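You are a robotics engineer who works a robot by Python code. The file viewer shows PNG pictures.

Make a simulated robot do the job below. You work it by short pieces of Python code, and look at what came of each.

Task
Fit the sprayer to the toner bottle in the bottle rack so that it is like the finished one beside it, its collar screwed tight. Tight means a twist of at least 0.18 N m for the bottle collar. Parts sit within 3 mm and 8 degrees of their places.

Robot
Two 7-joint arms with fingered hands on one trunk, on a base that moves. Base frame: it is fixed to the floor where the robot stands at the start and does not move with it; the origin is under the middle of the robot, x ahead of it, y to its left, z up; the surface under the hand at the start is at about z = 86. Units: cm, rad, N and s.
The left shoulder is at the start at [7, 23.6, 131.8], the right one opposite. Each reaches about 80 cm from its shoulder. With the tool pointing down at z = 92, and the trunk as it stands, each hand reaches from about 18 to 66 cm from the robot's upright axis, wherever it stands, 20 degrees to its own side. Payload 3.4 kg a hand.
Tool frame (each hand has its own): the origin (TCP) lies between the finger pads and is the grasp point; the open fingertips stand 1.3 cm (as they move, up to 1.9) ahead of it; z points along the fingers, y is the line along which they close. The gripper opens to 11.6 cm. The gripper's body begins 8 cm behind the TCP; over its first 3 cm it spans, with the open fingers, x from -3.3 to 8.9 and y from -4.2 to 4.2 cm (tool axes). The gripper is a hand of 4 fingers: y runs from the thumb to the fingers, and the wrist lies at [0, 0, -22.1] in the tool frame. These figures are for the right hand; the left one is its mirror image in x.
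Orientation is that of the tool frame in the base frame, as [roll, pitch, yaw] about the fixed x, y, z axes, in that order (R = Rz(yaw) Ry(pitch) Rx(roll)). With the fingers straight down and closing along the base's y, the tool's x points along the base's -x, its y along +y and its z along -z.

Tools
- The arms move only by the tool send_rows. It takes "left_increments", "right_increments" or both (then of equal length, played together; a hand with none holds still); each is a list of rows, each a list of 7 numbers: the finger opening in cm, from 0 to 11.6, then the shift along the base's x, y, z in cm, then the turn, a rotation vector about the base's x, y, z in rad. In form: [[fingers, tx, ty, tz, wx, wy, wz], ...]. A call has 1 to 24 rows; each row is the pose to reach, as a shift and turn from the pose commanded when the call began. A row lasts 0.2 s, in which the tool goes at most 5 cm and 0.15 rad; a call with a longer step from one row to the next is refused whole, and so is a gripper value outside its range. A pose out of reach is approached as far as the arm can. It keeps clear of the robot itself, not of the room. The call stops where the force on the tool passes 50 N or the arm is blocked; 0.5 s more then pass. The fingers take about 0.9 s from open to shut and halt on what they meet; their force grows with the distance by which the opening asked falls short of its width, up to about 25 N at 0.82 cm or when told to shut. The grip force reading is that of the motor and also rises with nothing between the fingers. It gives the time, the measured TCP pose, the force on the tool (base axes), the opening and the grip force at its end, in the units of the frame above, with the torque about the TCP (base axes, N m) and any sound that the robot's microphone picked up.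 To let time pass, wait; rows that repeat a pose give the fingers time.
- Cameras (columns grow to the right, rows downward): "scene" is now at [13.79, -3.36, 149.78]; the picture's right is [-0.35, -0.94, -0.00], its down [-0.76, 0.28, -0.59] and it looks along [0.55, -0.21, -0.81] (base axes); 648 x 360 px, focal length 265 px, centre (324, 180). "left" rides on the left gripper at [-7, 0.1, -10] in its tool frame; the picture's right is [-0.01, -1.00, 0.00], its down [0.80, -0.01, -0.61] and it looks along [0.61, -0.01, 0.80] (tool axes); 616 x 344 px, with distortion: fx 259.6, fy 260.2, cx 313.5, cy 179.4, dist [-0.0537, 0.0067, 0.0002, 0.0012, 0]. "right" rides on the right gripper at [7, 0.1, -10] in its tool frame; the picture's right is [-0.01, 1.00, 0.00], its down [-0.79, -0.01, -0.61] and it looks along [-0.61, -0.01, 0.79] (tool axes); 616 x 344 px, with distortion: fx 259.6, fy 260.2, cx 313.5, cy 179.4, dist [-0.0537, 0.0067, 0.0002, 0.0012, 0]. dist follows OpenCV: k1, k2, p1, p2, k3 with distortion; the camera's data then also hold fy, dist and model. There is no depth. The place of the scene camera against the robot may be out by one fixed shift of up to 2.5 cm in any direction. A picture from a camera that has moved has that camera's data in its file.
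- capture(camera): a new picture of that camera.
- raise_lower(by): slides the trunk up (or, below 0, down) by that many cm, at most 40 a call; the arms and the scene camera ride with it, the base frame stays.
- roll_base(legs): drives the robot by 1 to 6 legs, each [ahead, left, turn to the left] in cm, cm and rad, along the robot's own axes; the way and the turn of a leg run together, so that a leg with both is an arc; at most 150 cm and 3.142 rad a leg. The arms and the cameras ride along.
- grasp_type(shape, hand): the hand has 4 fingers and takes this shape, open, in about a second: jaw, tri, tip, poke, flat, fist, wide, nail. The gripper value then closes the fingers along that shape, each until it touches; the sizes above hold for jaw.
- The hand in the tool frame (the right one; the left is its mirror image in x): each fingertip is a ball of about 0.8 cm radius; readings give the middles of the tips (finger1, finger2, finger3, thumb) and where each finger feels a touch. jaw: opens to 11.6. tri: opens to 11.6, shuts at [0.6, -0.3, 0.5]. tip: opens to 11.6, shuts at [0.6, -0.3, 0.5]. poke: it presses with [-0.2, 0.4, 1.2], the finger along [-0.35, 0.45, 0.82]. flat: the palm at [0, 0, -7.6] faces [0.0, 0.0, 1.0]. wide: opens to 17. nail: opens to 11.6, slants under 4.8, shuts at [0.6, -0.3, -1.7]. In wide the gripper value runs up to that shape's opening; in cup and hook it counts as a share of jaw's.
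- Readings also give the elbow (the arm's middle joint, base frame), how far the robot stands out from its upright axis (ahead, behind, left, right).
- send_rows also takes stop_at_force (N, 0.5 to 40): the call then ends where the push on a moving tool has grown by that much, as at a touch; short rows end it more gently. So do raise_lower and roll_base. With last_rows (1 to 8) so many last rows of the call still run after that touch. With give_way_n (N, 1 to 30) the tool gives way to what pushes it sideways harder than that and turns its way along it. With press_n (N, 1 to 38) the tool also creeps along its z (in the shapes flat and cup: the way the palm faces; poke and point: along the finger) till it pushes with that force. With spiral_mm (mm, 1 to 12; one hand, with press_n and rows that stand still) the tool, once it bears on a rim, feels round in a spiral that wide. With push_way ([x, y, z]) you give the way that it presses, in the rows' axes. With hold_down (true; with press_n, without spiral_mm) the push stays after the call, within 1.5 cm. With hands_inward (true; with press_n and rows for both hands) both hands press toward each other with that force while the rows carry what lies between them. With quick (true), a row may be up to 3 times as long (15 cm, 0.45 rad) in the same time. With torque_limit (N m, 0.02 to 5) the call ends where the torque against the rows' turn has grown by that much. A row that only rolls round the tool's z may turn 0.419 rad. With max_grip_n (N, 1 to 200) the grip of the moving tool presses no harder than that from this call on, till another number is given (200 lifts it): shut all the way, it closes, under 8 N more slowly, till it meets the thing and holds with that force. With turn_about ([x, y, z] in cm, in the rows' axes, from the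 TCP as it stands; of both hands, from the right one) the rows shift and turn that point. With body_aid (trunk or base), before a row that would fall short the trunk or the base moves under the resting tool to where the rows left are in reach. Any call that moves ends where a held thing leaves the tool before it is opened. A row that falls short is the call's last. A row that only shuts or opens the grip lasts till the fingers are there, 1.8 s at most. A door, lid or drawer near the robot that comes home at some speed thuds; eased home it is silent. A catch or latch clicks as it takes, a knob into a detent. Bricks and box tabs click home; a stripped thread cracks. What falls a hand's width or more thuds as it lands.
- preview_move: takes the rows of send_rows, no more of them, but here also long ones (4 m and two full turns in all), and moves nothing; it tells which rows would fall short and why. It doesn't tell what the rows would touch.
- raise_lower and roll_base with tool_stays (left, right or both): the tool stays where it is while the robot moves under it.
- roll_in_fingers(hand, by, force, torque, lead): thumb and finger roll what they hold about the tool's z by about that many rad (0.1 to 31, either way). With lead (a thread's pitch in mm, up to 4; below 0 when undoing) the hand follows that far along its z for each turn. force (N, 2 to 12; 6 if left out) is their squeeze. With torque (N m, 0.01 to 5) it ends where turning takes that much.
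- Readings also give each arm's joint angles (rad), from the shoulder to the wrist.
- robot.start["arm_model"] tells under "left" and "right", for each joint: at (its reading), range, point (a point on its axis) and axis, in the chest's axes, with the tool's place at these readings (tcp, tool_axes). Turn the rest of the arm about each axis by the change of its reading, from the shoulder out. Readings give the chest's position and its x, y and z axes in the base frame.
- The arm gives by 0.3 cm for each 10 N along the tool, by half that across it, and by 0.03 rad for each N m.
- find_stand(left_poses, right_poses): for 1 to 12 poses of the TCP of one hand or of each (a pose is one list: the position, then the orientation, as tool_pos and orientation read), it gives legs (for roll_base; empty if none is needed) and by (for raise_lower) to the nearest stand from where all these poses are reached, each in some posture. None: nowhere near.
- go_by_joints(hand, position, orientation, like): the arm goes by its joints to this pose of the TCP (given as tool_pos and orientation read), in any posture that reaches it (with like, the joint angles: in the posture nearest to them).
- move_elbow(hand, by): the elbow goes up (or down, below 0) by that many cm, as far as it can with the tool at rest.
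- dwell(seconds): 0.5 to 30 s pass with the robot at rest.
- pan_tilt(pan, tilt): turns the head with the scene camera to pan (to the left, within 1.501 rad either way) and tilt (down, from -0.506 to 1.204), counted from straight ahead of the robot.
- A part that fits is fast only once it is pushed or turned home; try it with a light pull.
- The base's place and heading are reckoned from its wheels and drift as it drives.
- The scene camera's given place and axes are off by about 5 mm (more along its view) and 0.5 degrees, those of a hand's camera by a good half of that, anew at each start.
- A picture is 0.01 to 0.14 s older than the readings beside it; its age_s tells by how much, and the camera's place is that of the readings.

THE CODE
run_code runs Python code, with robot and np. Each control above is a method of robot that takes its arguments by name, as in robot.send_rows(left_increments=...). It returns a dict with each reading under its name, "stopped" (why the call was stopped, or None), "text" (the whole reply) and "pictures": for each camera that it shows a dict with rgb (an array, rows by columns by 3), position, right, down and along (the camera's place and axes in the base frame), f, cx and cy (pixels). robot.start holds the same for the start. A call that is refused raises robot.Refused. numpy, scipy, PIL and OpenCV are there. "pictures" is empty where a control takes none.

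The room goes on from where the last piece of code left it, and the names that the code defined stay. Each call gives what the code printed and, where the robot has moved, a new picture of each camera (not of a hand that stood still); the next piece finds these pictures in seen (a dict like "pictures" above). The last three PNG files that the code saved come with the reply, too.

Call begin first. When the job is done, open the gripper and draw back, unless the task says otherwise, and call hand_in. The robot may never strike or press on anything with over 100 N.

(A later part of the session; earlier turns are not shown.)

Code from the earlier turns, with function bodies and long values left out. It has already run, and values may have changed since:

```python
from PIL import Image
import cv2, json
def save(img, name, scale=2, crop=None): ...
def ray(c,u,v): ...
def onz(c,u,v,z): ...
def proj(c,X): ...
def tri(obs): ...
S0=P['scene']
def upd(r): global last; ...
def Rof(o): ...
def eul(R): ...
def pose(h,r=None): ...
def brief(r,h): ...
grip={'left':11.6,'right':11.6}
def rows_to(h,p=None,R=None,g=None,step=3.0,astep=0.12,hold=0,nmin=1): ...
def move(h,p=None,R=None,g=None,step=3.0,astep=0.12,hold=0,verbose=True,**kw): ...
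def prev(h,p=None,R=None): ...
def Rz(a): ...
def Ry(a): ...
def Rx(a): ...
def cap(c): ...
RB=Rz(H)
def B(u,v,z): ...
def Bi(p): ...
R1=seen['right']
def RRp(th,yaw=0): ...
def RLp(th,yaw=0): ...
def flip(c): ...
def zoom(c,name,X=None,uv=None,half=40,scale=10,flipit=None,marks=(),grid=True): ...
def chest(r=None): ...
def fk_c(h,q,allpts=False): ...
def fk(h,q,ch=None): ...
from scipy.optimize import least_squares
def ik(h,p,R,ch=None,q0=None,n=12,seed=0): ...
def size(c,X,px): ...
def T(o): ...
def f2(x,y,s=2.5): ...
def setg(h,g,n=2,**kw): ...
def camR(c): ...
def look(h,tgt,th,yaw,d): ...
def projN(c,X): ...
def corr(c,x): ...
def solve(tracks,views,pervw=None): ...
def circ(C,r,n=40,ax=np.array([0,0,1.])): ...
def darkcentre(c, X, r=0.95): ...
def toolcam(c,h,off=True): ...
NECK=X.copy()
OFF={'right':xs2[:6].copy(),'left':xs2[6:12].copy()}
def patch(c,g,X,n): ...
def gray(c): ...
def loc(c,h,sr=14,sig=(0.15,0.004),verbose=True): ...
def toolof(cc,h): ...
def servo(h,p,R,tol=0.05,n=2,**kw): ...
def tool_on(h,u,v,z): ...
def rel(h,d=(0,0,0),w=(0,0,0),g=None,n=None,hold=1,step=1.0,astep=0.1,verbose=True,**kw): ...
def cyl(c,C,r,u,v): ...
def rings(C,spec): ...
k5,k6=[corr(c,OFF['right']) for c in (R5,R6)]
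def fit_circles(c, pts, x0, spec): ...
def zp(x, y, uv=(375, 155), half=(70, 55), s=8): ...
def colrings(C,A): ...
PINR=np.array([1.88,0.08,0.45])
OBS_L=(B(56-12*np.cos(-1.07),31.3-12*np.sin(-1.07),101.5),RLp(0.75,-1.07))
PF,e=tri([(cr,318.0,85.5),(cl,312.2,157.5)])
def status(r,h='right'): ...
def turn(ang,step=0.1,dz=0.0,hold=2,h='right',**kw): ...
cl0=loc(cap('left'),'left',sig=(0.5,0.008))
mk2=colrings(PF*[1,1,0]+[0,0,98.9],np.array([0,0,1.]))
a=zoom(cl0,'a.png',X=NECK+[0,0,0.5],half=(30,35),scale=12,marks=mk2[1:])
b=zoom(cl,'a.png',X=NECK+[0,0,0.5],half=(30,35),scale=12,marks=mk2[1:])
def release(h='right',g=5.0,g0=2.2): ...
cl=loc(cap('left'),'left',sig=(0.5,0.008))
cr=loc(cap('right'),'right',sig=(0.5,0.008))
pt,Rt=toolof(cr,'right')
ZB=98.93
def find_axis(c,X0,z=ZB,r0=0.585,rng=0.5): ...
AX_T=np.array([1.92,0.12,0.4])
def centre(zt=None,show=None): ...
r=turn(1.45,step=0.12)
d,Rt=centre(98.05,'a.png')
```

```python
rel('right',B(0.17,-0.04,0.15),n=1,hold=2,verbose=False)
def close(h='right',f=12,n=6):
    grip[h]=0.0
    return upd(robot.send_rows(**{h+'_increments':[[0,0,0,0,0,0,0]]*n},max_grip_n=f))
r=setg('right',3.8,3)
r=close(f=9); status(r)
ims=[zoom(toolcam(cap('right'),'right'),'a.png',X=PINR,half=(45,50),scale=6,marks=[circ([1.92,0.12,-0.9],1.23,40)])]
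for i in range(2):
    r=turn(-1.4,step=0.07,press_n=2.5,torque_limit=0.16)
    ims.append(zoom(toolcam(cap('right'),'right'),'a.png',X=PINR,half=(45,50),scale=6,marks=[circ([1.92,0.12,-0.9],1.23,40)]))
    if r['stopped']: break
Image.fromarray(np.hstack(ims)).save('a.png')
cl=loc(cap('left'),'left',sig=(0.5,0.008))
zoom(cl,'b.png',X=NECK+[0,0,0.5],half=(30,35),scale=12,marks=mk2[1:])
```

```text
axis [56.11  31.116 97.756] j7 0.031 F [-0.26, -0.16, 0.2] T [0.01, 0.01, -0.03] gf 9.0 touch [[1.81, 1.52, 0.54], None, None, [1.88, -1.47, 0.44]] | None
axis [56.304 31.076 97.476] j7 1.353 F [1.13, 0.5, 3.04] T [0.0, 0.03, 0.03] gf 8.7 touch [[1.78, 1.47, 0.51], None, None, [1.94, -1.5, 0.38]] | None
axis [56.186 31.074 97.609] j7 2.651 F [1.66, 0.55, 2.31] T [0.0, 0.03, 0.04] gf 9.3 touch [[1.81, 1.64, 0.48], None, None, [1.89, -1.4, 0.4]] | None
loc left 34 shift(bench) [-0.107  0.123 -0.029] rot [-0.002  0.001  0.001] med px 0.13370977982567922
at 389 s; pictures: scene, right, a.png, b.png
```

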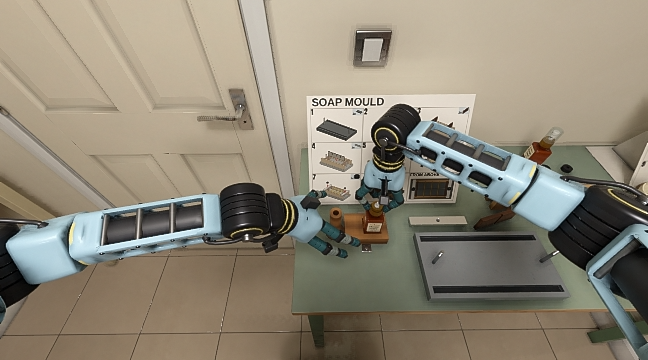

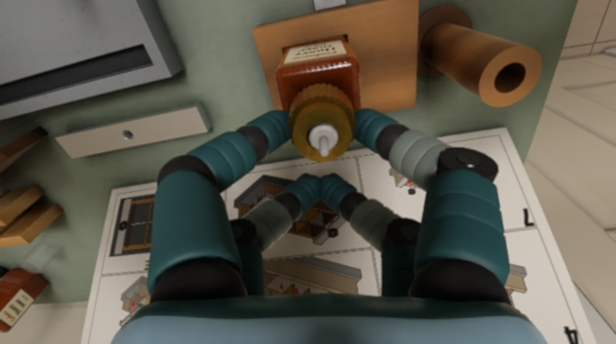

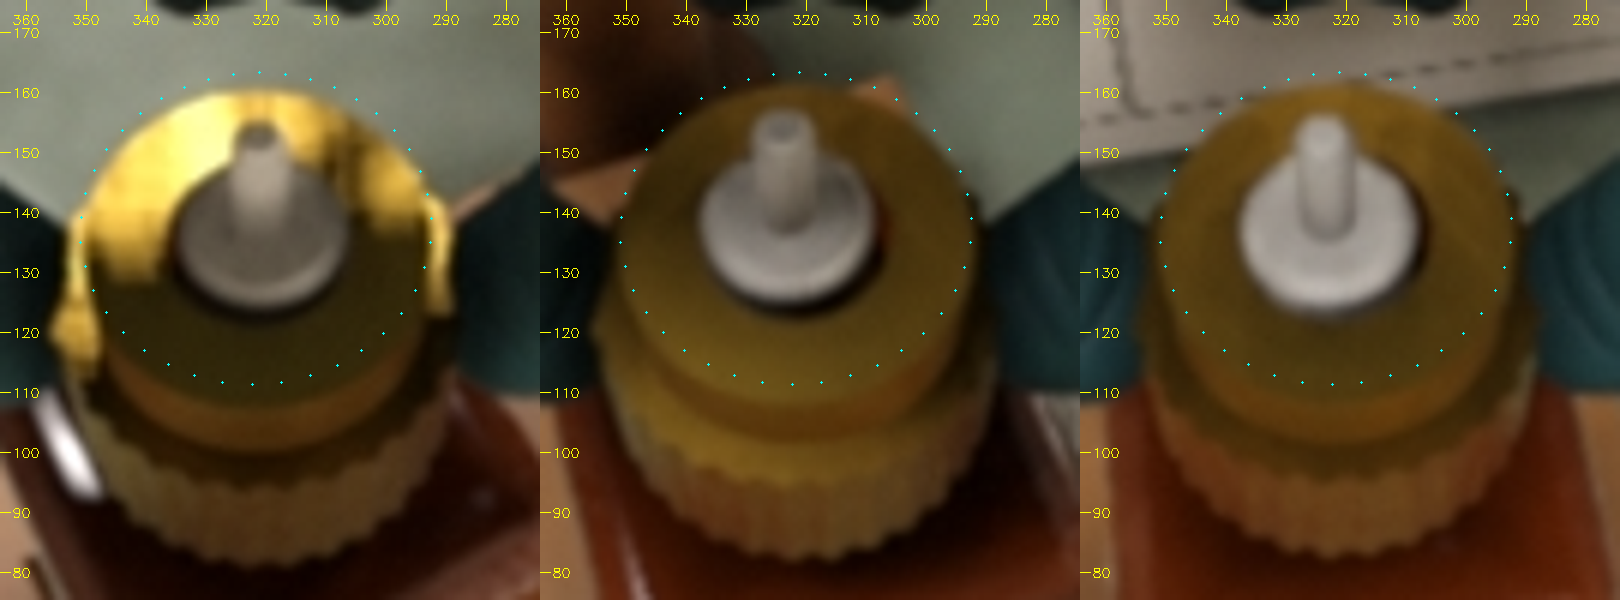

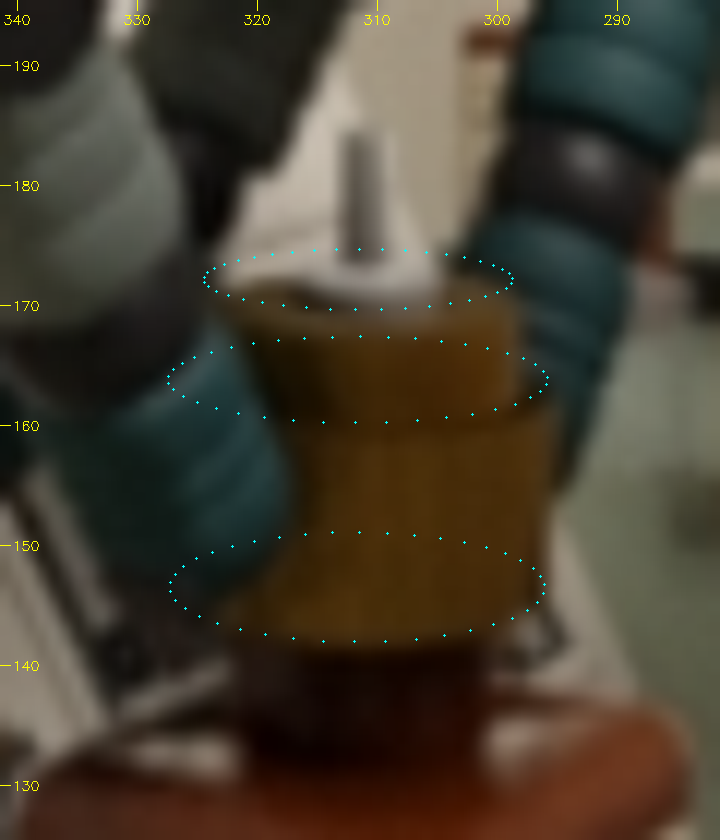

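```python
AXB=B(56.13,31.09,0)
def stroke(zax,ang=2.8,f=10,tl=0.16,press=2.0):
    release()
    p,R=pose('right'); yaw=np.arctan2(*(-(RB.T@R)[:2,0][::-1]))%(2*np.pi)
    yaw=yaw-2*np.pi if yaw>5 else yaw
    back=2.62-yaw
    turn(back/2,step=0.12,hold=0); r=turn(back/2,step=0.12)
    p,R=pose('right'); a=p+R@AX_T
    d=AXB+[0,0,zax]-a; d[:2]*=0.7
    w=np.cross(R[:,2],[0,0,-1.])
    rel('right',d,w=w*0.7,n=1,hold=1,g=3.8,verbose=False)
    r=close(f=f); status(r)
    ims=[zoom(toolcam(cap('right'),'right'),'a.png',X=PINR,half=(45,50),scale=4,marks=[circ([1.92,0.12,-0.9],1.23,40)])]
    for i in range(2):
        r=turn(-ang/2,step=0.07,press_n=press,torque_limit=tl)
        ims.append(zoom(toolcam(cap('right'),'right'),'a.png',X=PINR,half=(45,50),scale=4,marks=[circ([1.92,0.12,-0.9],1.23,40)]))
        if r['stopped']: break
    return r,ims
allims=[]
for zax in (97.55,97.42):
    r,ims=stroke(zax); allims+=ims; print('---')
    if r['stopped']: break
Image.fromarray(np.hstack(allims)).save('a.png')
cl=loc(cap('left'),'left',sig=(0.5,0.008))
zoom(cl,'b.png',X=NECK+[0,0,0.5],half=(30,35),scale=12,marks=colrings(PF*[1,1,0]+[0,0,98.25],np.array([0,0,1.]))[1:])
```

```text
axis [56.22  31.065 97.378] j7 1.342 F [-0.5, -0.3, 0.4] T [0.0, -0.01, -0.01] gf 0.1 touch None | None
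axis [56.222 30.994 97.504] j7 0.028 F [0.08, 0.1, 0.27] T [-0.02, -0.04, 0.01] gf 0.1 touch None | None
axis [55.996 31.151 97.575] j7 0.037 F [-0.32, 0.07, 0.01] T [-0.03, 0.03, 0.02] gf 9.7 touch [[1.83, 1.54, 0.4], None, None, [1.86, -1.36, 0.41]] | None
axis [56.164 31.129 97.273] j7 1.349 F [1.43, 0.09, 1.7] T [-0.01, -0.02, 0.04] gf 10.0 touch [[1.84, 1.66, 0.43], None, None, [1.83, -1.45, 0.45]] | None
axis [56.032 31.051 97.387] j7 2.641 F [1.1, -0.76, 1.92] T [0.04, 0.04, 0.05] gf 10.4 touch [[1.94, 1.64, 0.41], None, None, [1.85, -1.39, 0.39]] | None
---
axis [56.063 31.266 97.347] j7 1.349 F [0.7, -0.8, 0.0] T [-0.02, 0.01, 0.01] gf 0.0 touch None | None
axis [56.107 31.156 97.158] j7 0.028 F [0.2, 0.47, 0.04] T [0.02, 0.01, 0.02] gf 0.1 touch None | None
axis [56.052 31.029 97.582] j7 0.03 F [-0.07, 0.42, 0.14] T [0.04, 0.03, 0.04] gf 5.0 touch [[2.03, 1.59, 0.5], None, None, [2.0, -1.55, 0.41]] | None
axis [56.075 31.014 97.357] j7 1.34 F [1.13, 0.9, 2.06] T [-0.03, 0.02, 0.02] gf 9.8 touch [[2.02, 1.61, 0.47], None, None, [1.97, -1.53, 0.44]] | None
axis [56.138 30.944 97.339] j7 2.625 F [1.2, -0.56, 2.0] T [0.03, -0.03, 0.01] gf 9.9 touch [[2.03, 1.49, 0.51], None, None, [2.17, -1.42, 0.44]] | None
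---
loc left 36 shift(bench) [-0.121  0.138 -0.011] rot [-0.002  0.001  0.   ] med px 0.15692730756187245
at 432 s; pictures: scene, b.png
```

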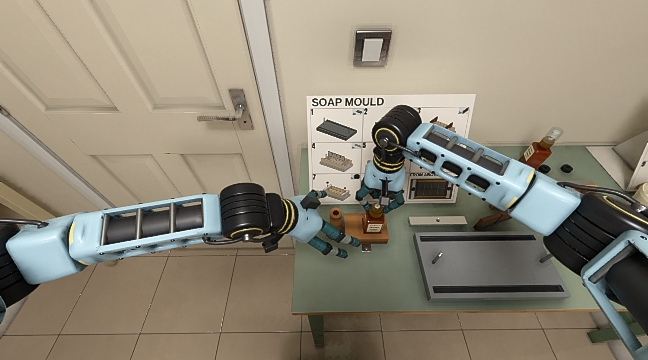

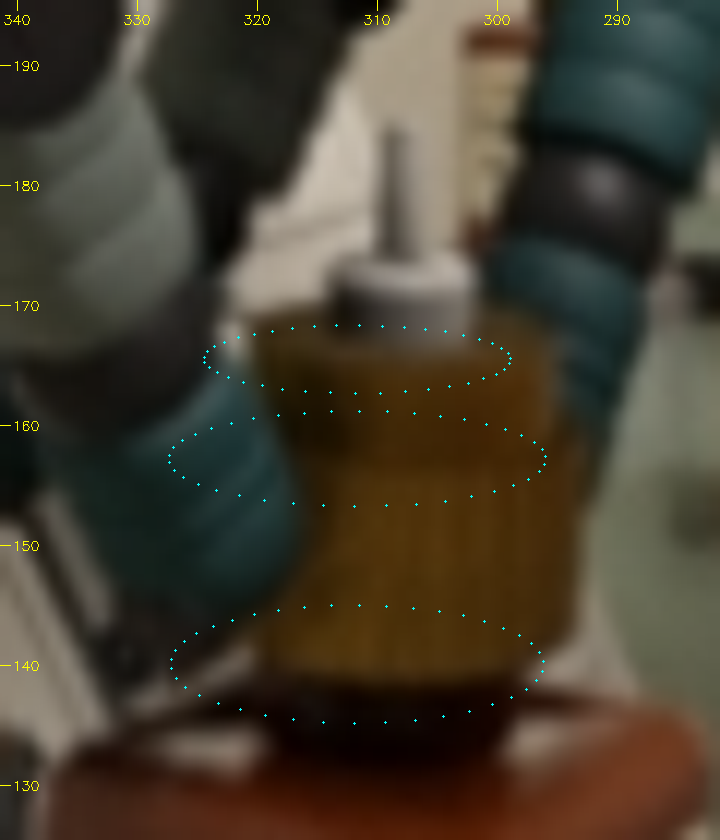

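```python
allims=[]
for zax in (97.25,97.12):
    r,ims=stroke(zax); allims+=ims; print('---')
    if r['stopped']: break
Image.fromarray(np.hstack(allims)).save('a.png')
cl=loc(cap('left'),'left',sig=(0.5,0.008))
zoom(cl,'b.png',X=NECK+[0,0,0.5],half=(30,35),scale=12,marks=colrings(PF*[1,1,0]+[0,0,98.25],np.array([0,0,1.]))[1:])
```

```text
axis [56.106 30.967 97.295] j7 1.342 F [0.2, -0.3, -0.3] T [-0.01, -0.01, 0.02] gf 0.0 touch None | None
axis [56.038 30.903 97.212] j7 0.035 F [0.09, -0.02, -0.18] T [0.01, -0.02, -0.02] gf 0.0 touch None | None
axis [56.117 31.068 97.211] j7 0.031 F [-0.35, -0.23, 0.19] T [-0.02, 0.05, -0.01] gf 10.1 touch [[1.9, 1.67, 0.54], None, None, [1.87, -1.27, 0.43]] | None
axis [56.142 31.228 97.054] j7 1.339 F [1.92, 0.17, 2.07] T [-0.04, 0.01, 0.08] gf 10.1 touch [[2.06, 1.73, 0.35], None, None, [1.93, -1.28, 0.33]] | None
axis [56.1   31.237 97.133] j7 2.628 F [0.27, -1.26, 2.18] T [-0.04, 0.04, 0.06] gf 9.6 touch [[2.07, 1.63, 0.38], None, None, [1.94, -1.26, 0.35]] | None
---
axis [56.132 31.302 97.14 ] j7 1.332 F [-0.6, 0.8, -1.2] T [0.02, -0.01, 0.0] gf 0.1 touch None | None
axis [56.053 31.14  97.134] j7 0.019 F [-0.45, 0.41, 0.27] T [0.02, 0.0, -0.01] gf 0.0 touch None | None
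axis [56.248 31.248 97.05 ] j7 0.017 F [0.1, 0.03, 0.02] T [0.01, 0.02, -0.01] gf 10.3 touch [[1.83, 1.61, 0.44], None, None, [1.79, -1.33, 0.33]] | None
axis [56.173 31.035 97.068] j7 0.524 F [0.4, -0.4, 1.0] T [0.01, -0.02, 0.09] gf 9.9 touch [[1.81, 1.72, 0.4], None, None, [1.8, -1.28, 0.43]] | stopped in row 9 (right hand): the torque grew by the amount asked; the commanded pose is now the measured one
---
loc left 45 shift(bench) [-0.124  0.148 -0.017] rot [-0.002  0.001  0.   ] med px 0.12135639412365151
at 468 s; pictures: scene, right, a.png, b.png
```

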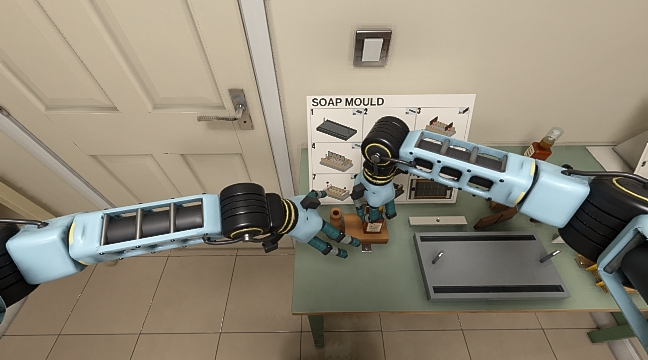

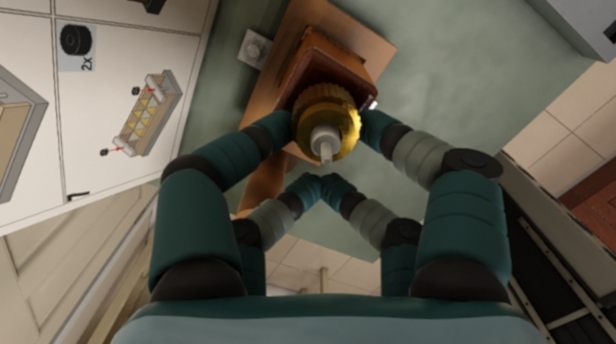

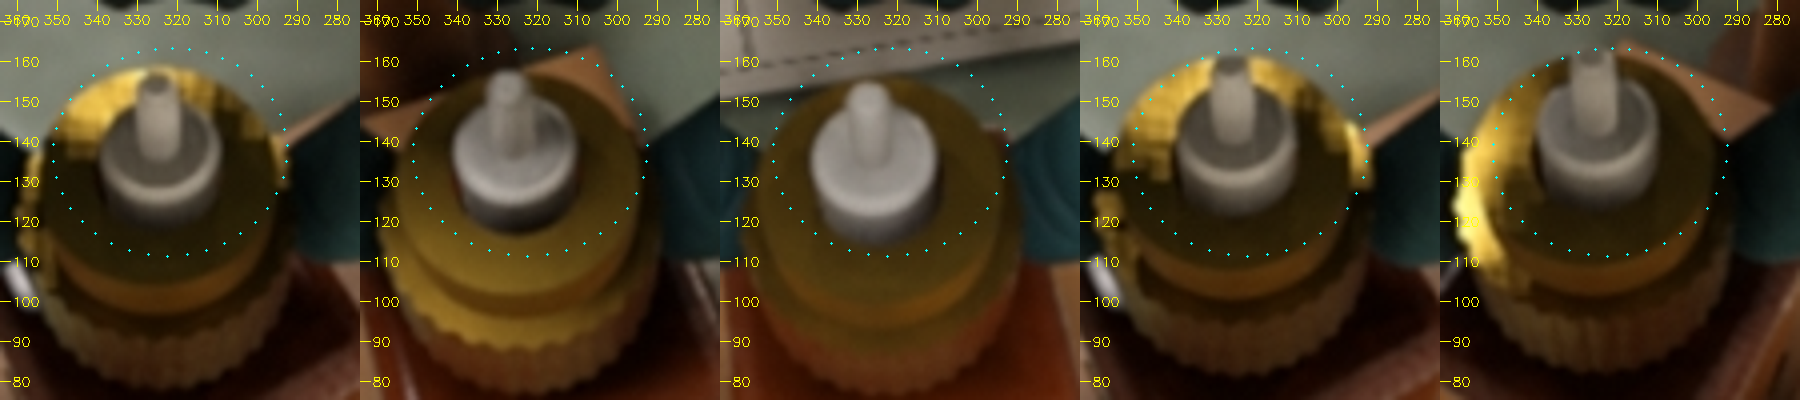

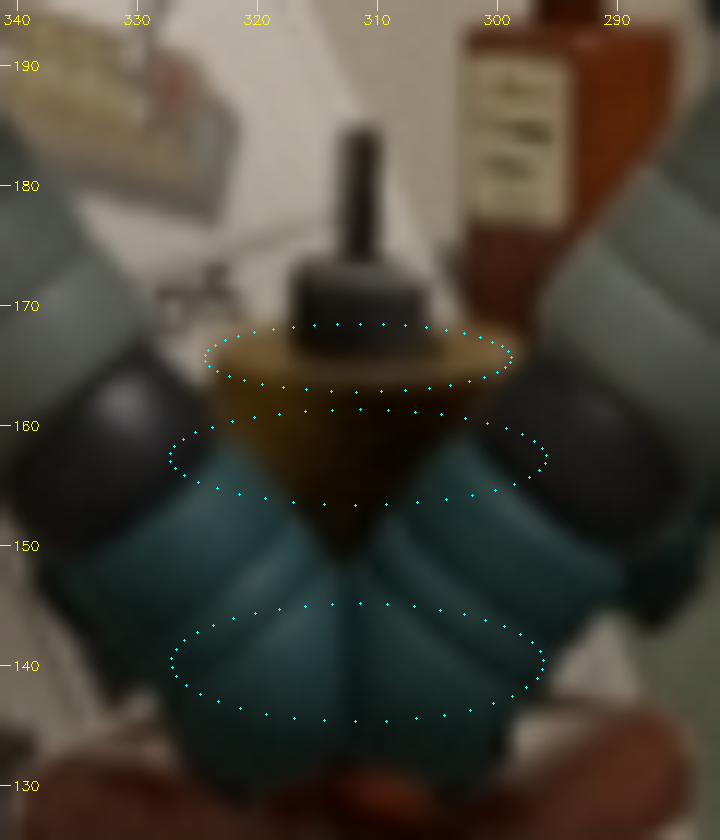

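```python
def torque(n=8,h='right'):
    Ts=[];Fs=[]
    for i in range(n):
        r=upd(robot.dwell(seconds=0.5)); Ts.append(r[h+'_wrist_torque']); Fs.append(r[h+'_mean force'])
        for l in r['text'].split('\n'):
            if any(k in l for k in ('sound','heard','click','crack')): print('   >>',l)
    p,R=pose(h); Tm=np.mean(Ts,0); Fm=np.mean(Fs,0)
    ta=(Tm+np.cross(-(R@AX_T)/100,Fm))[2]
    print('  twist about axis %.3f'%ta,'(at TCP %.3f)'%Tm[2],'F',Fm,'yaw',r[h+'_orientation'][2],'gf',r[h+'_finger_force'],'touch',r.get(h+'_touch'))
    return ta
torque()
r=close(f=20,n=4)
t=torque()
for i in range(8):
    r=turn(-0.05,step=0.017,hold=1,torque_limit=0.25)
    t=torque(5)
    if t>0.2 or r['stopped']: break
zoom(toolcam(cap('right'),'right'),'a.png',X=PINR,half=(60,55),scale=7,marks=[circ([1.92,0.12,-0.9],1.23,40)]);
```

```text
twist about axis 0.102 (at TCP 0.110) F [ 0.443 -0.315  0.064] yaw -1.374 gf 10.8 touch [[1.8, 1.69, 0.4], None, None, [1.83, -1.3, 0.48]]
  twist about axis 0.113 (at TCP 0.119) F [ 0.35  -0.4    0.026] yaw -1.377 gf 19.7 touch [[1.83, 1.73, 0.44], None, None, [1.91, -1.36, 0.45]]
axis [56.149 31.112 97.028] j7 0.56 F [1.1, 0.1, 0.0] T [0.01, -0.04, 0.21] gf 20.1 touch [[1.76, 1.72, 0.39], None, None, [1.92, -1.3, 0.41]] | None
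  twist about axis 0.172 (at TCP 0.196) F [ 1.282 -0.204 -0.01 ] yaw -1.418 gf 19.7 touch [[1.79, 1.72, 0.41], None, None, [1.95, -1.33, 0.42]]
axis [56.26  31.135 96.99 ] j7 0.602 F [0.5, 0.3, -0.4] T [0.04, -0.02, 0.23] gf 20.2 touch [[1.81, 1.69, 0.36], None, None, [1.86, -1.25, 0.4]] | None
  twist about axis 0.174 (at TCP 0.196) F [ 1.172 -0.32  -0.056] yaw -1.463 gf 20.0 touch [[1.81, 1.69, 0.42], None, None, [1.95, -1.27, 0.4]]
axis [56.216 31.033 96.96 ] j7 0.654 F [1.1, 0.7, 0.1] T [0.02, -0.02, 0.31] gf 19.8 touch [[1.76, 1.69, 0.36], None, None, [1.89, -1.36, 0.36]] | None
  twist about axis 0.244 (at TCP 0.268) F [ 1.244 -0.458  0.094] yaw -1.518 gf 20.3 touch [[1.79, 1.73, 0.38], None, None, [1.79, -1.26, 0.45]]
at 488 s; pictures: scene, right, a.png
```

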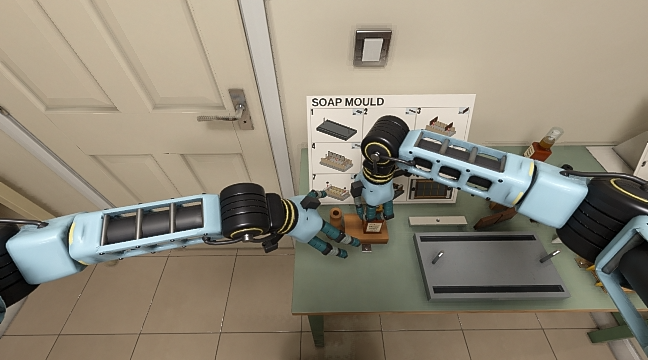

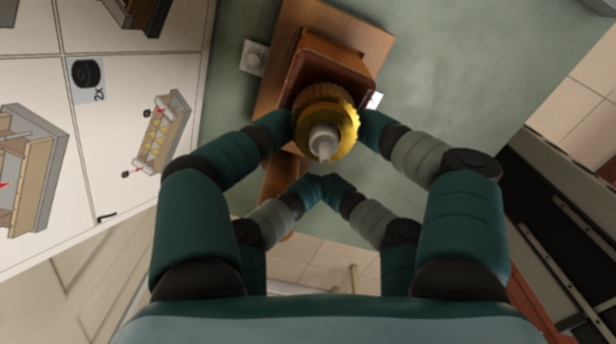

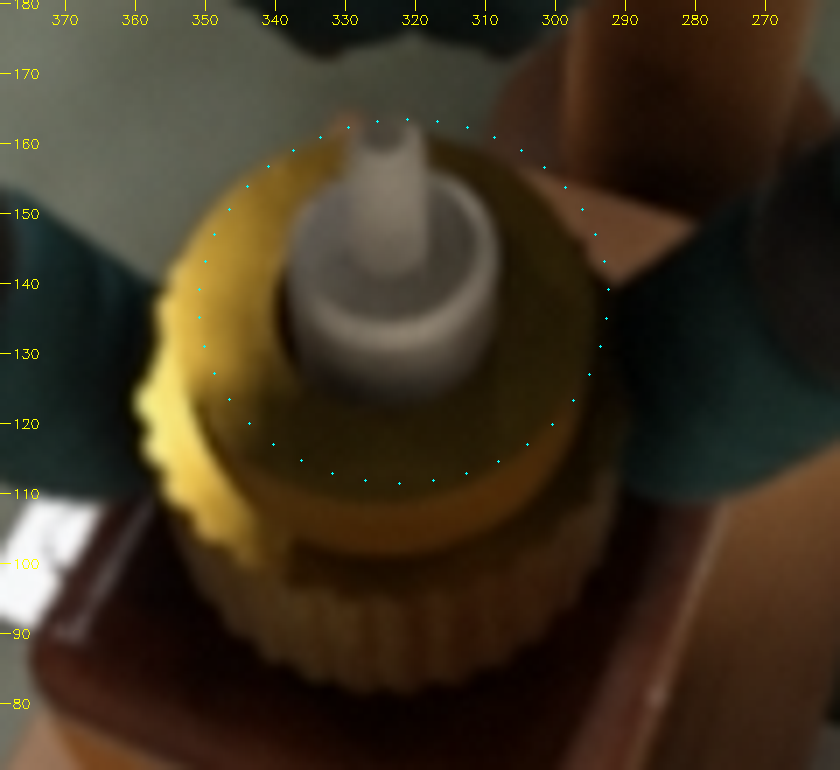

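```python
r=turn(-0.025,step=0.0125,hold=1,torque_limit=0.2)
t=torque(8)
print(r['text'][-300:])
r=turn(0.03,step=0.015,hold=1)
t=torque(4)
r=upd(robot.send_rows(right_increments=[[0,0,0,0,0,0,0]]*3,max_grip_n=8))
r=release(); status(r)
r=rel('right',[0,0,6],step=1.0)
r=turn(-1.4,step=0.12)
cl=loc(cap('left'),'left',sig=(0.5,0.008)); cr=loc(cap('right'),'right',sig=(0.5,0.008))
mk2=colrings(PF*[1,1,0]+[0,0,98.25],np.array([0,0,1.]))
a=zoom(cl,'b.png',X=NECK+[0,0,0.5],half=(30,35),scale=12,marks=mk2[1:]+[PF+[0,0,2.65]])
b=zoom(cr,'b.png',X=NECK+[0,0,0.5],half=(35,35),scale=12,marks=mk2+[PF+[0,0,2.65]])
Image.fromarray(np.hstack([a,b])).save('b.png')
```

```text
axis [56.226 31.027 96.96 ] j7 0.672 F [1.5, -0.9, -1.0] T [0.01, -0.04, 0.27] gf 20.1 touch [[1.78, 1.66, 0.31], None, None, [1.82, -1.31, 0.36]] | None
  twist about axis 0.248 (at TCP 0.264) F [ 0.826 -0.34   0.13 ] yaw -1.539 gf 20.1 touch [[1.81, 1.66, 0.4], None, None, [1.83, -1.33, 0.28]]
's z of: [2.793, -3.665]
trunk travel left (down, up): [-83.7, 10.3]
robot x, y, heading: [21.75, 39.06, -0.33]
stands out: [54.0, 26.3, 46.3, 42.4]
chest position: [22.11, 39.02, 132.97]
chest axes: [[0.9461, -0.324, -0.0031], [0.324, 0.9461, 0.0], [0.003, -0.001, 1.0]]
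head pan, tilt: [0.0, 0.901]
axis [56.218 31.002 96.962] j7 0.654 F [1.0, -0.4, -0.7] T [-0.01, -0.06, 0.11] gf 19.8 touch [[1.85, 1.62, 0.33], None, None, [1.76, -1.42, 0.46]] | None
  twist about axis 0.121 (at TCP 0.138) F [ 0.833 -0.772  0.04 ] yaw -1.517 gf 20.2 touch [[1.77, 1.59, 0.35], None, None, [1.82, -1.44, 0.41]]
axis [56.193 31.025 96.92 ] j7 0.656 F [-0.09, -0.04, 0.31] T [-0.02, 0.02, 0.02] gf 0.0 touch None | None
right pos [63.21, 13.65, 103.52] ori [-3.141, 0.005, -1.52] F [-0.4, -0.3, -0.1] T [0.0, -0.02, 0.01] open 4.89 gf 0.0 | stopped: None
axis [ 56.326  31.049 103.144] j7 1.986 F [-0.26, 0.1, 0.27] T [0.0, 0.02, 0.05] gf 0.0 touch None | None
loc left 56 shift(bench) [-0.143  0.123 -0.032] rot [-0.002  0.001  0.001] med px 0.1037978001437665
loc right 52 shift(bench) [-0.138  0.048 -0.053] rot [-0.     0.002 -0.005] med px 0.11912541586440994
at 504 s; pictures: scene, right, b.png
```

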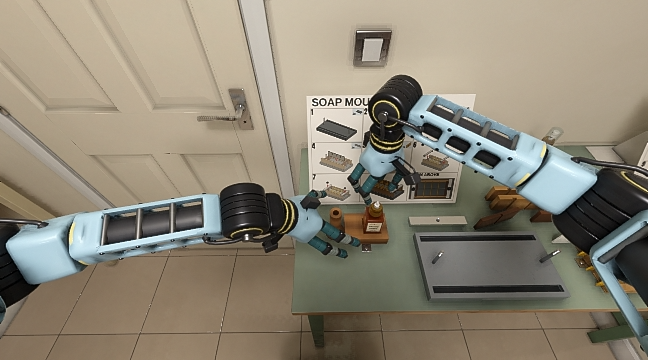

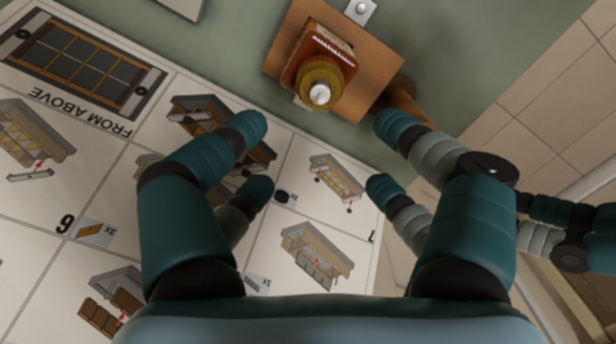

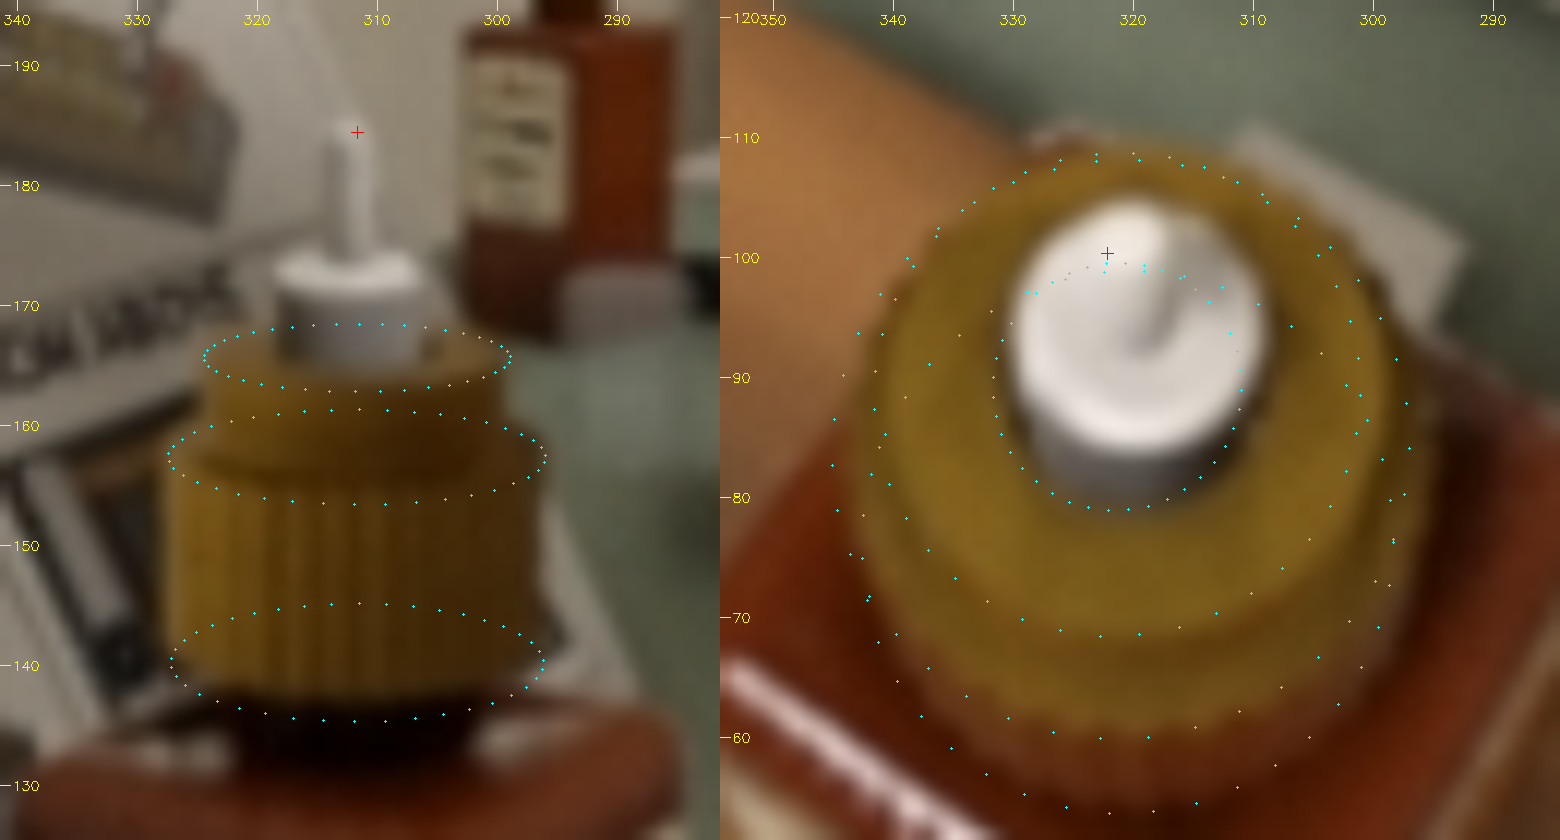

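```python
r=move('left',OBS_L[0]+B(-4,8,10),OBS_L[1],verbose=False)
r=move('left',B(42,62,114),RLp(0,-0.7),verbose=False)
r=move('right',B(52,26,110),RRp(0,0.5),verbose=False)
r=move('right',B(45,12,111),RRp(0,0.5),verbose=False)
r=upd(robot.roll_base(legs=[[0,-48,0],[3,0,0]]))
print(r['robot x, y, heading'],Bi([*r['robot x, y, heading'][:2],0]),r['stopped'])
print(Bi(pose('left')[0]),Bi(pose('right')[0]))
BT=B(55.2,-37.3,87.6)
BV=[]
for yaw,th,d in ((0.0,0.0,13),(0.7,0.15,13),(1.4,0.0,13)):
    p,R=look('right',(55.2,-37.3,88.5),th,yaw,d); p[2]=max(p[2],99)
    r=move('right',p,R,g=11.6 if False else 3.2,hold=2); print(r['right_joint angles'])
    BV.append(corr(cap('right'),OFF['right']))
save(np.vstack([flip(c) for c in BV]),'a.png',1.5)
```

```text
[9.06, -7.06, -0.333] [10.84  -3.797  0.   ] None
[ 45.181  14.168 113.88 ] [ 47.927 -35.758 110.74 ]
right pos [32.9, -50.54, 98.99] ori [3.141, 0.0, 2.813] F [-0.3, 0.4, 0.3] T [0.02, 0.03, -0.01] open 3.22 gf 0.0 | stopped: None
[0.796, 1.433, -1.148, 2.133, -1.845, 1.332, 2.279]
right pos [31.67, -56.31, 99.12] ori [-3.139, 0.153, -2.763] F [0.1, -0.5, -0.9] T [0.02, -0.03, 0.03] open 3.22 gf 0.0 | stopped: None
[0.742, 1.642, -1.159, 2.054, -1.682, 1.03, 1.297]
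right pos [36.82, -59.81, 98.98] ori [3.138, 0.001, -2.069] F [0.6, 0.6, 0.5] T [0.0, 0.0, -0.01] open 3.22 gf 0.1 | stopped: None
[0.838, 1.33, -1.084, 1.742, -1.77, 1.374, 0.559]
at 521 s; pictures: scene, right, left, a.png
```

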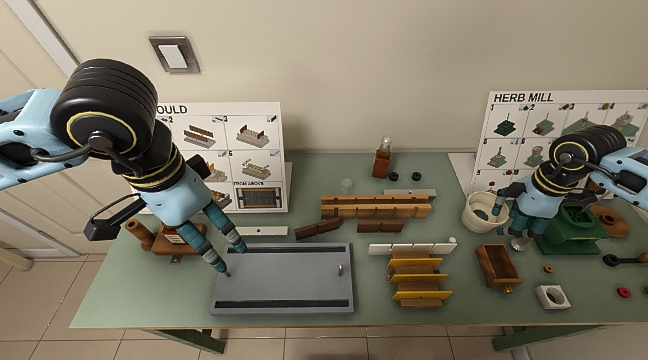

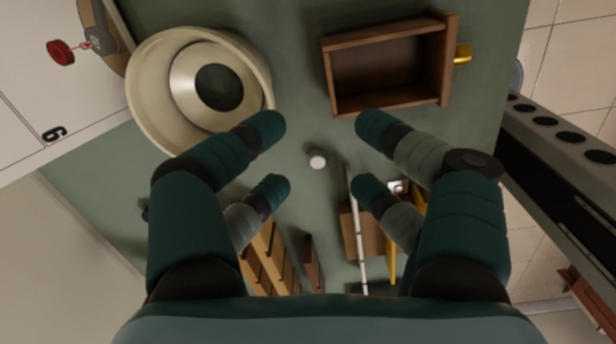

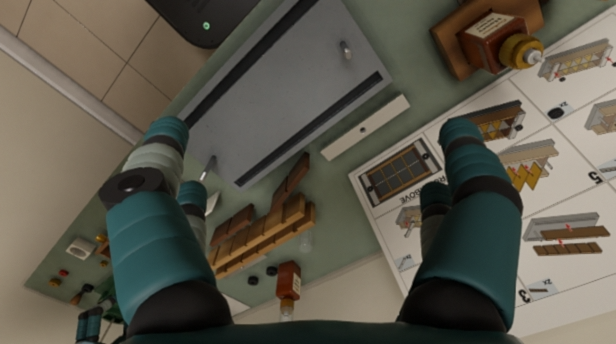

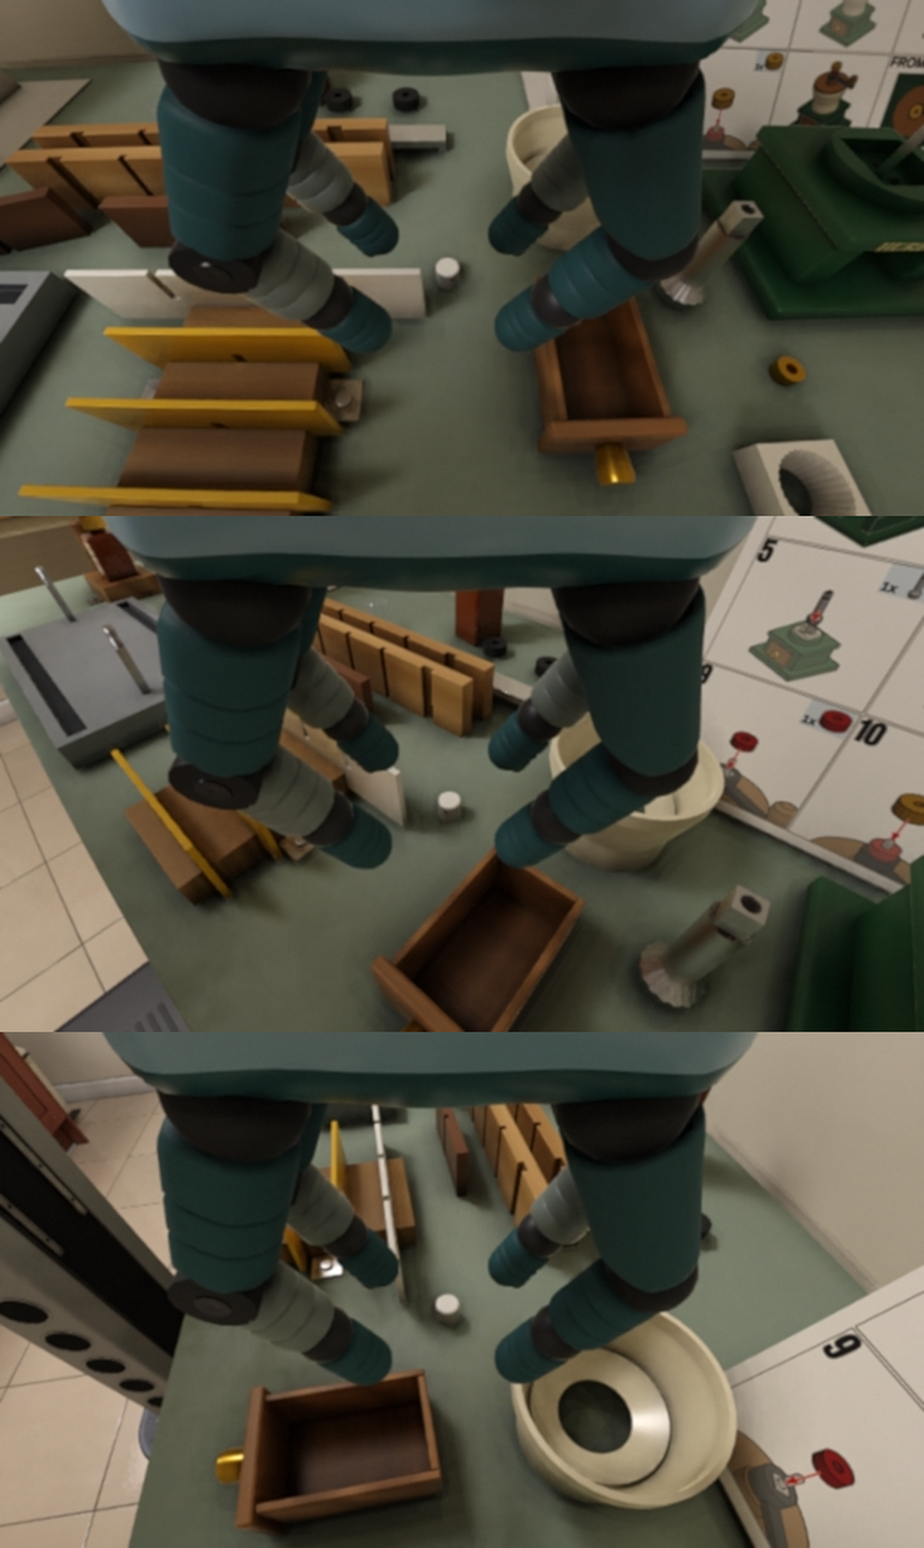

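```python
def g3(i,x,y): return (BV[i],615.5-(x+.5)/1.5, 343.5-(y-516*i+.5)/1.5)
BT,e=tri([g3(0,447,266),g3(1,449.5,799),g3(2,447,1303)]); print('button',Bi(BT),e)
print('div top end',T([g3(0,421,269),g3(1,397,770)]))
print('drawer corner',T([g3(1,494,853),g3(2,424,1373)]),T([g3(1,584,900),g3(2,441,1478)]))
# cup rim: fit a level circle
rim=[g3(2,*q) for q in [(512,1400),(560,1468),(640,1500),(720,1470),(736,1415),(715,1350),(665,1311)]]+[g3(1,*q) for q in [(550,765),(724,785),(690,815),(716,755)]]+[g3(0,*q) for q in [(506,140),(520,114),(550,106)]]
def f(x): return [np.sqrt(((projN(c,circ(x[:3],x[3],720))[0]-[u,v])**2).sum(1).min()+.01) for c,u,v in rim]
rr=least_squares(f,np.r_[B(63,-46,92),4.5]); CUP=rr.x; print('cup',Bi(CUP[:3]),CUP[3],np.round(rr.fun,1))
tc=toolcam(BV[0],'right')
for nm,uv,x in (('knuckle',g3(0,205,268)[1:],3.0),('dip',g3(0,338,308)[1:],2.6),('base',g3(0,235,95)[1:],3.0)):
    p,d=ray(tc,*uv); print(nm,p+d*(x-p[0])/d[0])
ims=[zoom(c,'a.png',X=BT-[0,0,0.6],half=15,scale=16,marks=[circ(BT,0.78,24)]) for c in BV+[k6]]
Image.fromarray(np.hstack(ims)).save('a.png')
```

```text
button [ 55.018 -37.398  87.546] [0.09, 0.05, 0.14]
div top end (array([ 51.85 , -35.964,  92.02 ]), [0.0, 0.0])
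drawer corner (array([ 52.719, -42.771,  88.771]), [0.03, 0.03]) (array([ 52.79 , -48.398,  89.718]), [0.13, 0.13])
cup [ 61.446 -46.462  92.784] 5.096211420055731 [0.5 0.3 1.  0.8 0.3 1.5 2.5 2.4 0.6 1.7 0.8 1.  0.2 1.4]
knuckle [ 3.     4.613 -4.421]
dip [ 2.6    2.606 -2.072]
base [ 3.     2.387 -8.075]
at 521 s; pictures: a.png
```

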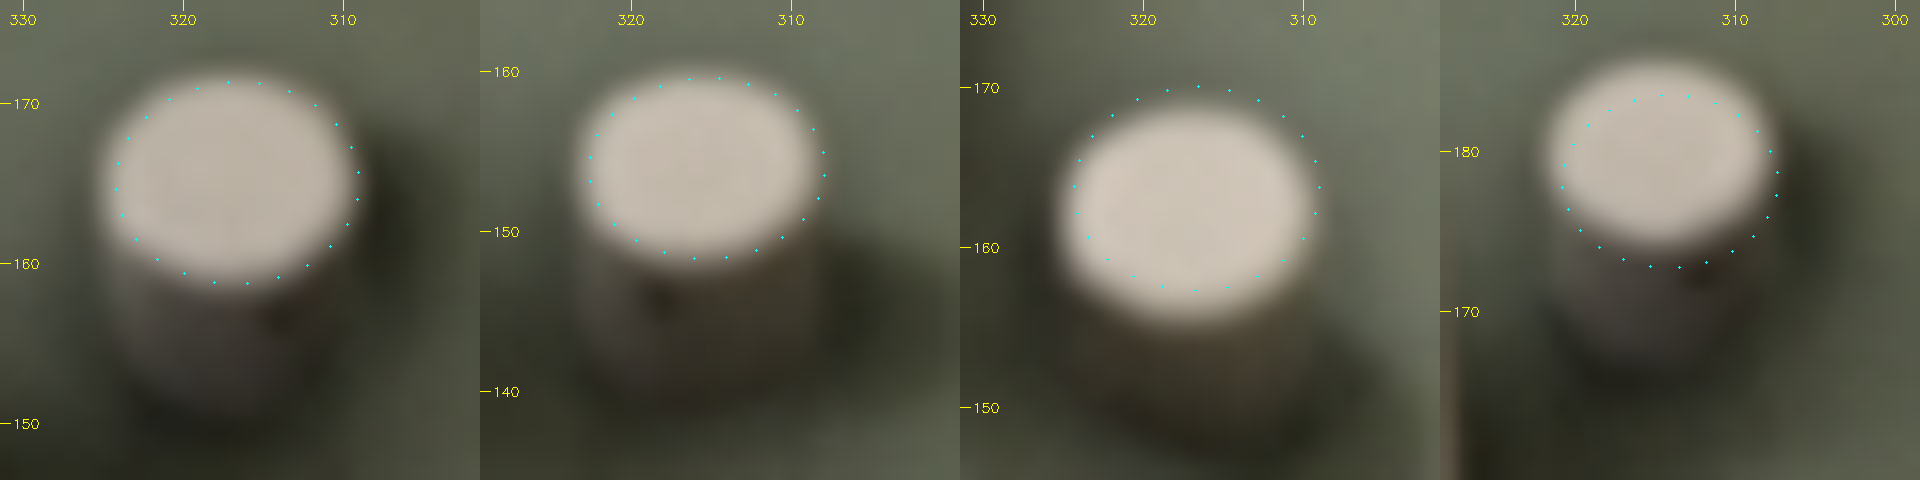

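```python
def boxd(p,lo,hi): return np.linalg.norm(np.maximum(0,np.maximum(np.array(lo)-p,p-np.array(hi))),axis=-1)
def clear(yaw,op=3.0,tz=87.45):
    yt=op/2+0.8; pts=[]
    for x in (0,3.8):
        for s in (1,-1):
            chain=[(x,s*yt,-0.45,0.85),(x,s*(yt+1.4),1.7,0.9),(x,s*(yt+2.6),4.1,1.3),(x,s*2.8,8,1.5)]
            for a,b in zip(chain[:-1],chain[1:]):
                for t in np.linspace(0,1,8): pts.append(np.array(a)*(1-t)+np.array(b)*t)
    pts=np.array(pts); Pw=Bi(BT)*[1,1,0]+[0,0,tz]+pts[:,:3]@Rz(yaw).T; rad=pts[:,3]
    cu=Bi(CUP[:3]); rr=np.hypot(*(Pw[:,:2]-cu[:2]).T); rc=np.interp(Pw[:,2],[86,92.8],[3.8,5.2])
    d={'div':boxd(Pw,(51.7,-36,86),(52.2,-18,92)),'drawer':boxd(Pw,(43.7,-48.6,86),(52.9,-42.6,89.8)),'wall':boxd(Pw,(62.1,-32.8,86),(68,-5,92)),
       'rack':boxd(Pw,(39,-31,86),(55,-22,88.5)),'cup':np.hypot(np.maximum(rr-rc,0),np.maximum(Pw[:,2]-92.8,0))}
    return {k:round(float((v-rad).min()),1) for k,v in d.items()}
for yaw in np.arange(-1.6,0.8,0.2): print(round(yaw,1),clear(yaw))
print('side wall',Bi(onz(S0,560,300,0)),Bi(onz(S0,495,290,0)),Bi(onz(R1,0,22,86)))
```

```text
-1.6 {'div': 0.4, 'drawer': 0.5, 'wall': 3.9, 'rack': 5.4, 'cup': -0.9}
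-1.4 {'div': 1.0, 'drawer': -0.2, 'wall': 3.1, 'rack': 5.6, 'cup': -0.3}
-1.2 {'div': 1.5, 'drawer': -0.8, 'wall': 2.5, 'rack': 5.1, 'cup': 0.6}
-1.0 {'div': 1.9, 'drawer': -0.3, 'wall': 2.2, 'rack': 4.5, 'cup': 1.5}
-0.8 {'div': 2.4, 'drawer': 0.6, 'wall': 2.5, 'rack': 3.8, 'cup': 1.0}
-0.6 {'div': 2.8, 'drawer': 0.6, 'wall': 1.6, 'rack': 3.0, 'cup': 0.1}
-0.4 {'div': 2.9, 'drawer': 0.3, 'wall': 1.0, 'rack': 2.4, 'cup': -0.7}
-0.2 {'div': 2.4, 'drawer': 0.6, 'wall': 1.1, 'rack': 1.9, 'cup': -1.2}
-0.0 {'div': 1.5, 'drawer': 1.3, 'wall': 2.0, 'rack': 1.7, 'cup': -1.3}
0.2 {'div': 0.5, 'drawer': 2.1, 'wall': 2.9, 'rack': 1.8, 'cup': -0.9}
0.4 {'div': -0.4, 'drawer': 2.9, 'wall': 3.7, 'rack': 1.6, 'cup': -0.1}
0.6 {'div': -1.2, 'drawer': 3.8, 'wall': 4.2, 'rack': 0.8, 'cup': -0.0}
0.8 {'div': -1.2, 'drawer': 4.4, 'wall': 3.6, 'rack': 0.4, 'cup': 0.1}
side wall [  41.605 -123.776    0.   ] [ 47.61  -91.669   0.   ] [ 35.984 -85.213  86.   ]
at 521 s; pictures: none, as the robot has not moved
```

```python
YB=np.pi-0.78
RBt=RRp(0,YB)
PINF=np.array([-1.9,0.08,0.45])
r=move('right',BT*[1,1,0]+[0,0,102]-RBt@PINF,RBt,g=2.7,step=2)
r=move('right',BT*[1,1,0]+[0,0,94.6]-RBt@PINF,RBt,step=1.5,hold=2)
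print(r['right_joint angles'],r['right_fingertips'],Bi(r['right_elbow']))
c1=corr(cap('right'),OFF['right'])
save(flip(c1),'a.png',2)
zoom(c1,'b.png',X=BT,half=(30,25),scale=12,marks=[circ(BT,0.78,24)]);
```

```text
right pos [40.96, -54.63, 102.38] ori [-3.142, 0.001, -1.101] F [-0.1, 0.6, 0.2] T [0.01, 0.05, -0.01] open 2.7 gf 0.0 | stopped: None
right pos [41.09, -54.65, 95.14] ori [-3.136, -0.005, -1.107] F [-0.3, 0.3, -0.1] T [-0.01, -0.03, -0.02] open 2.7 gf 0.1 | stopped: None
[0.885, 1.129, -1.187, 1.682, -1.88, 1.353, -0.262] [[1.86, 2.17, 0.39], [-1.85, 2.12, 0.52], [-1.96, -2.09, 0.53], [1.82, -2.28, 0.48]] [ 28.892 -51.142 124.97 ]
at 525 s; pictures: scene, right, a.png, b.png
```

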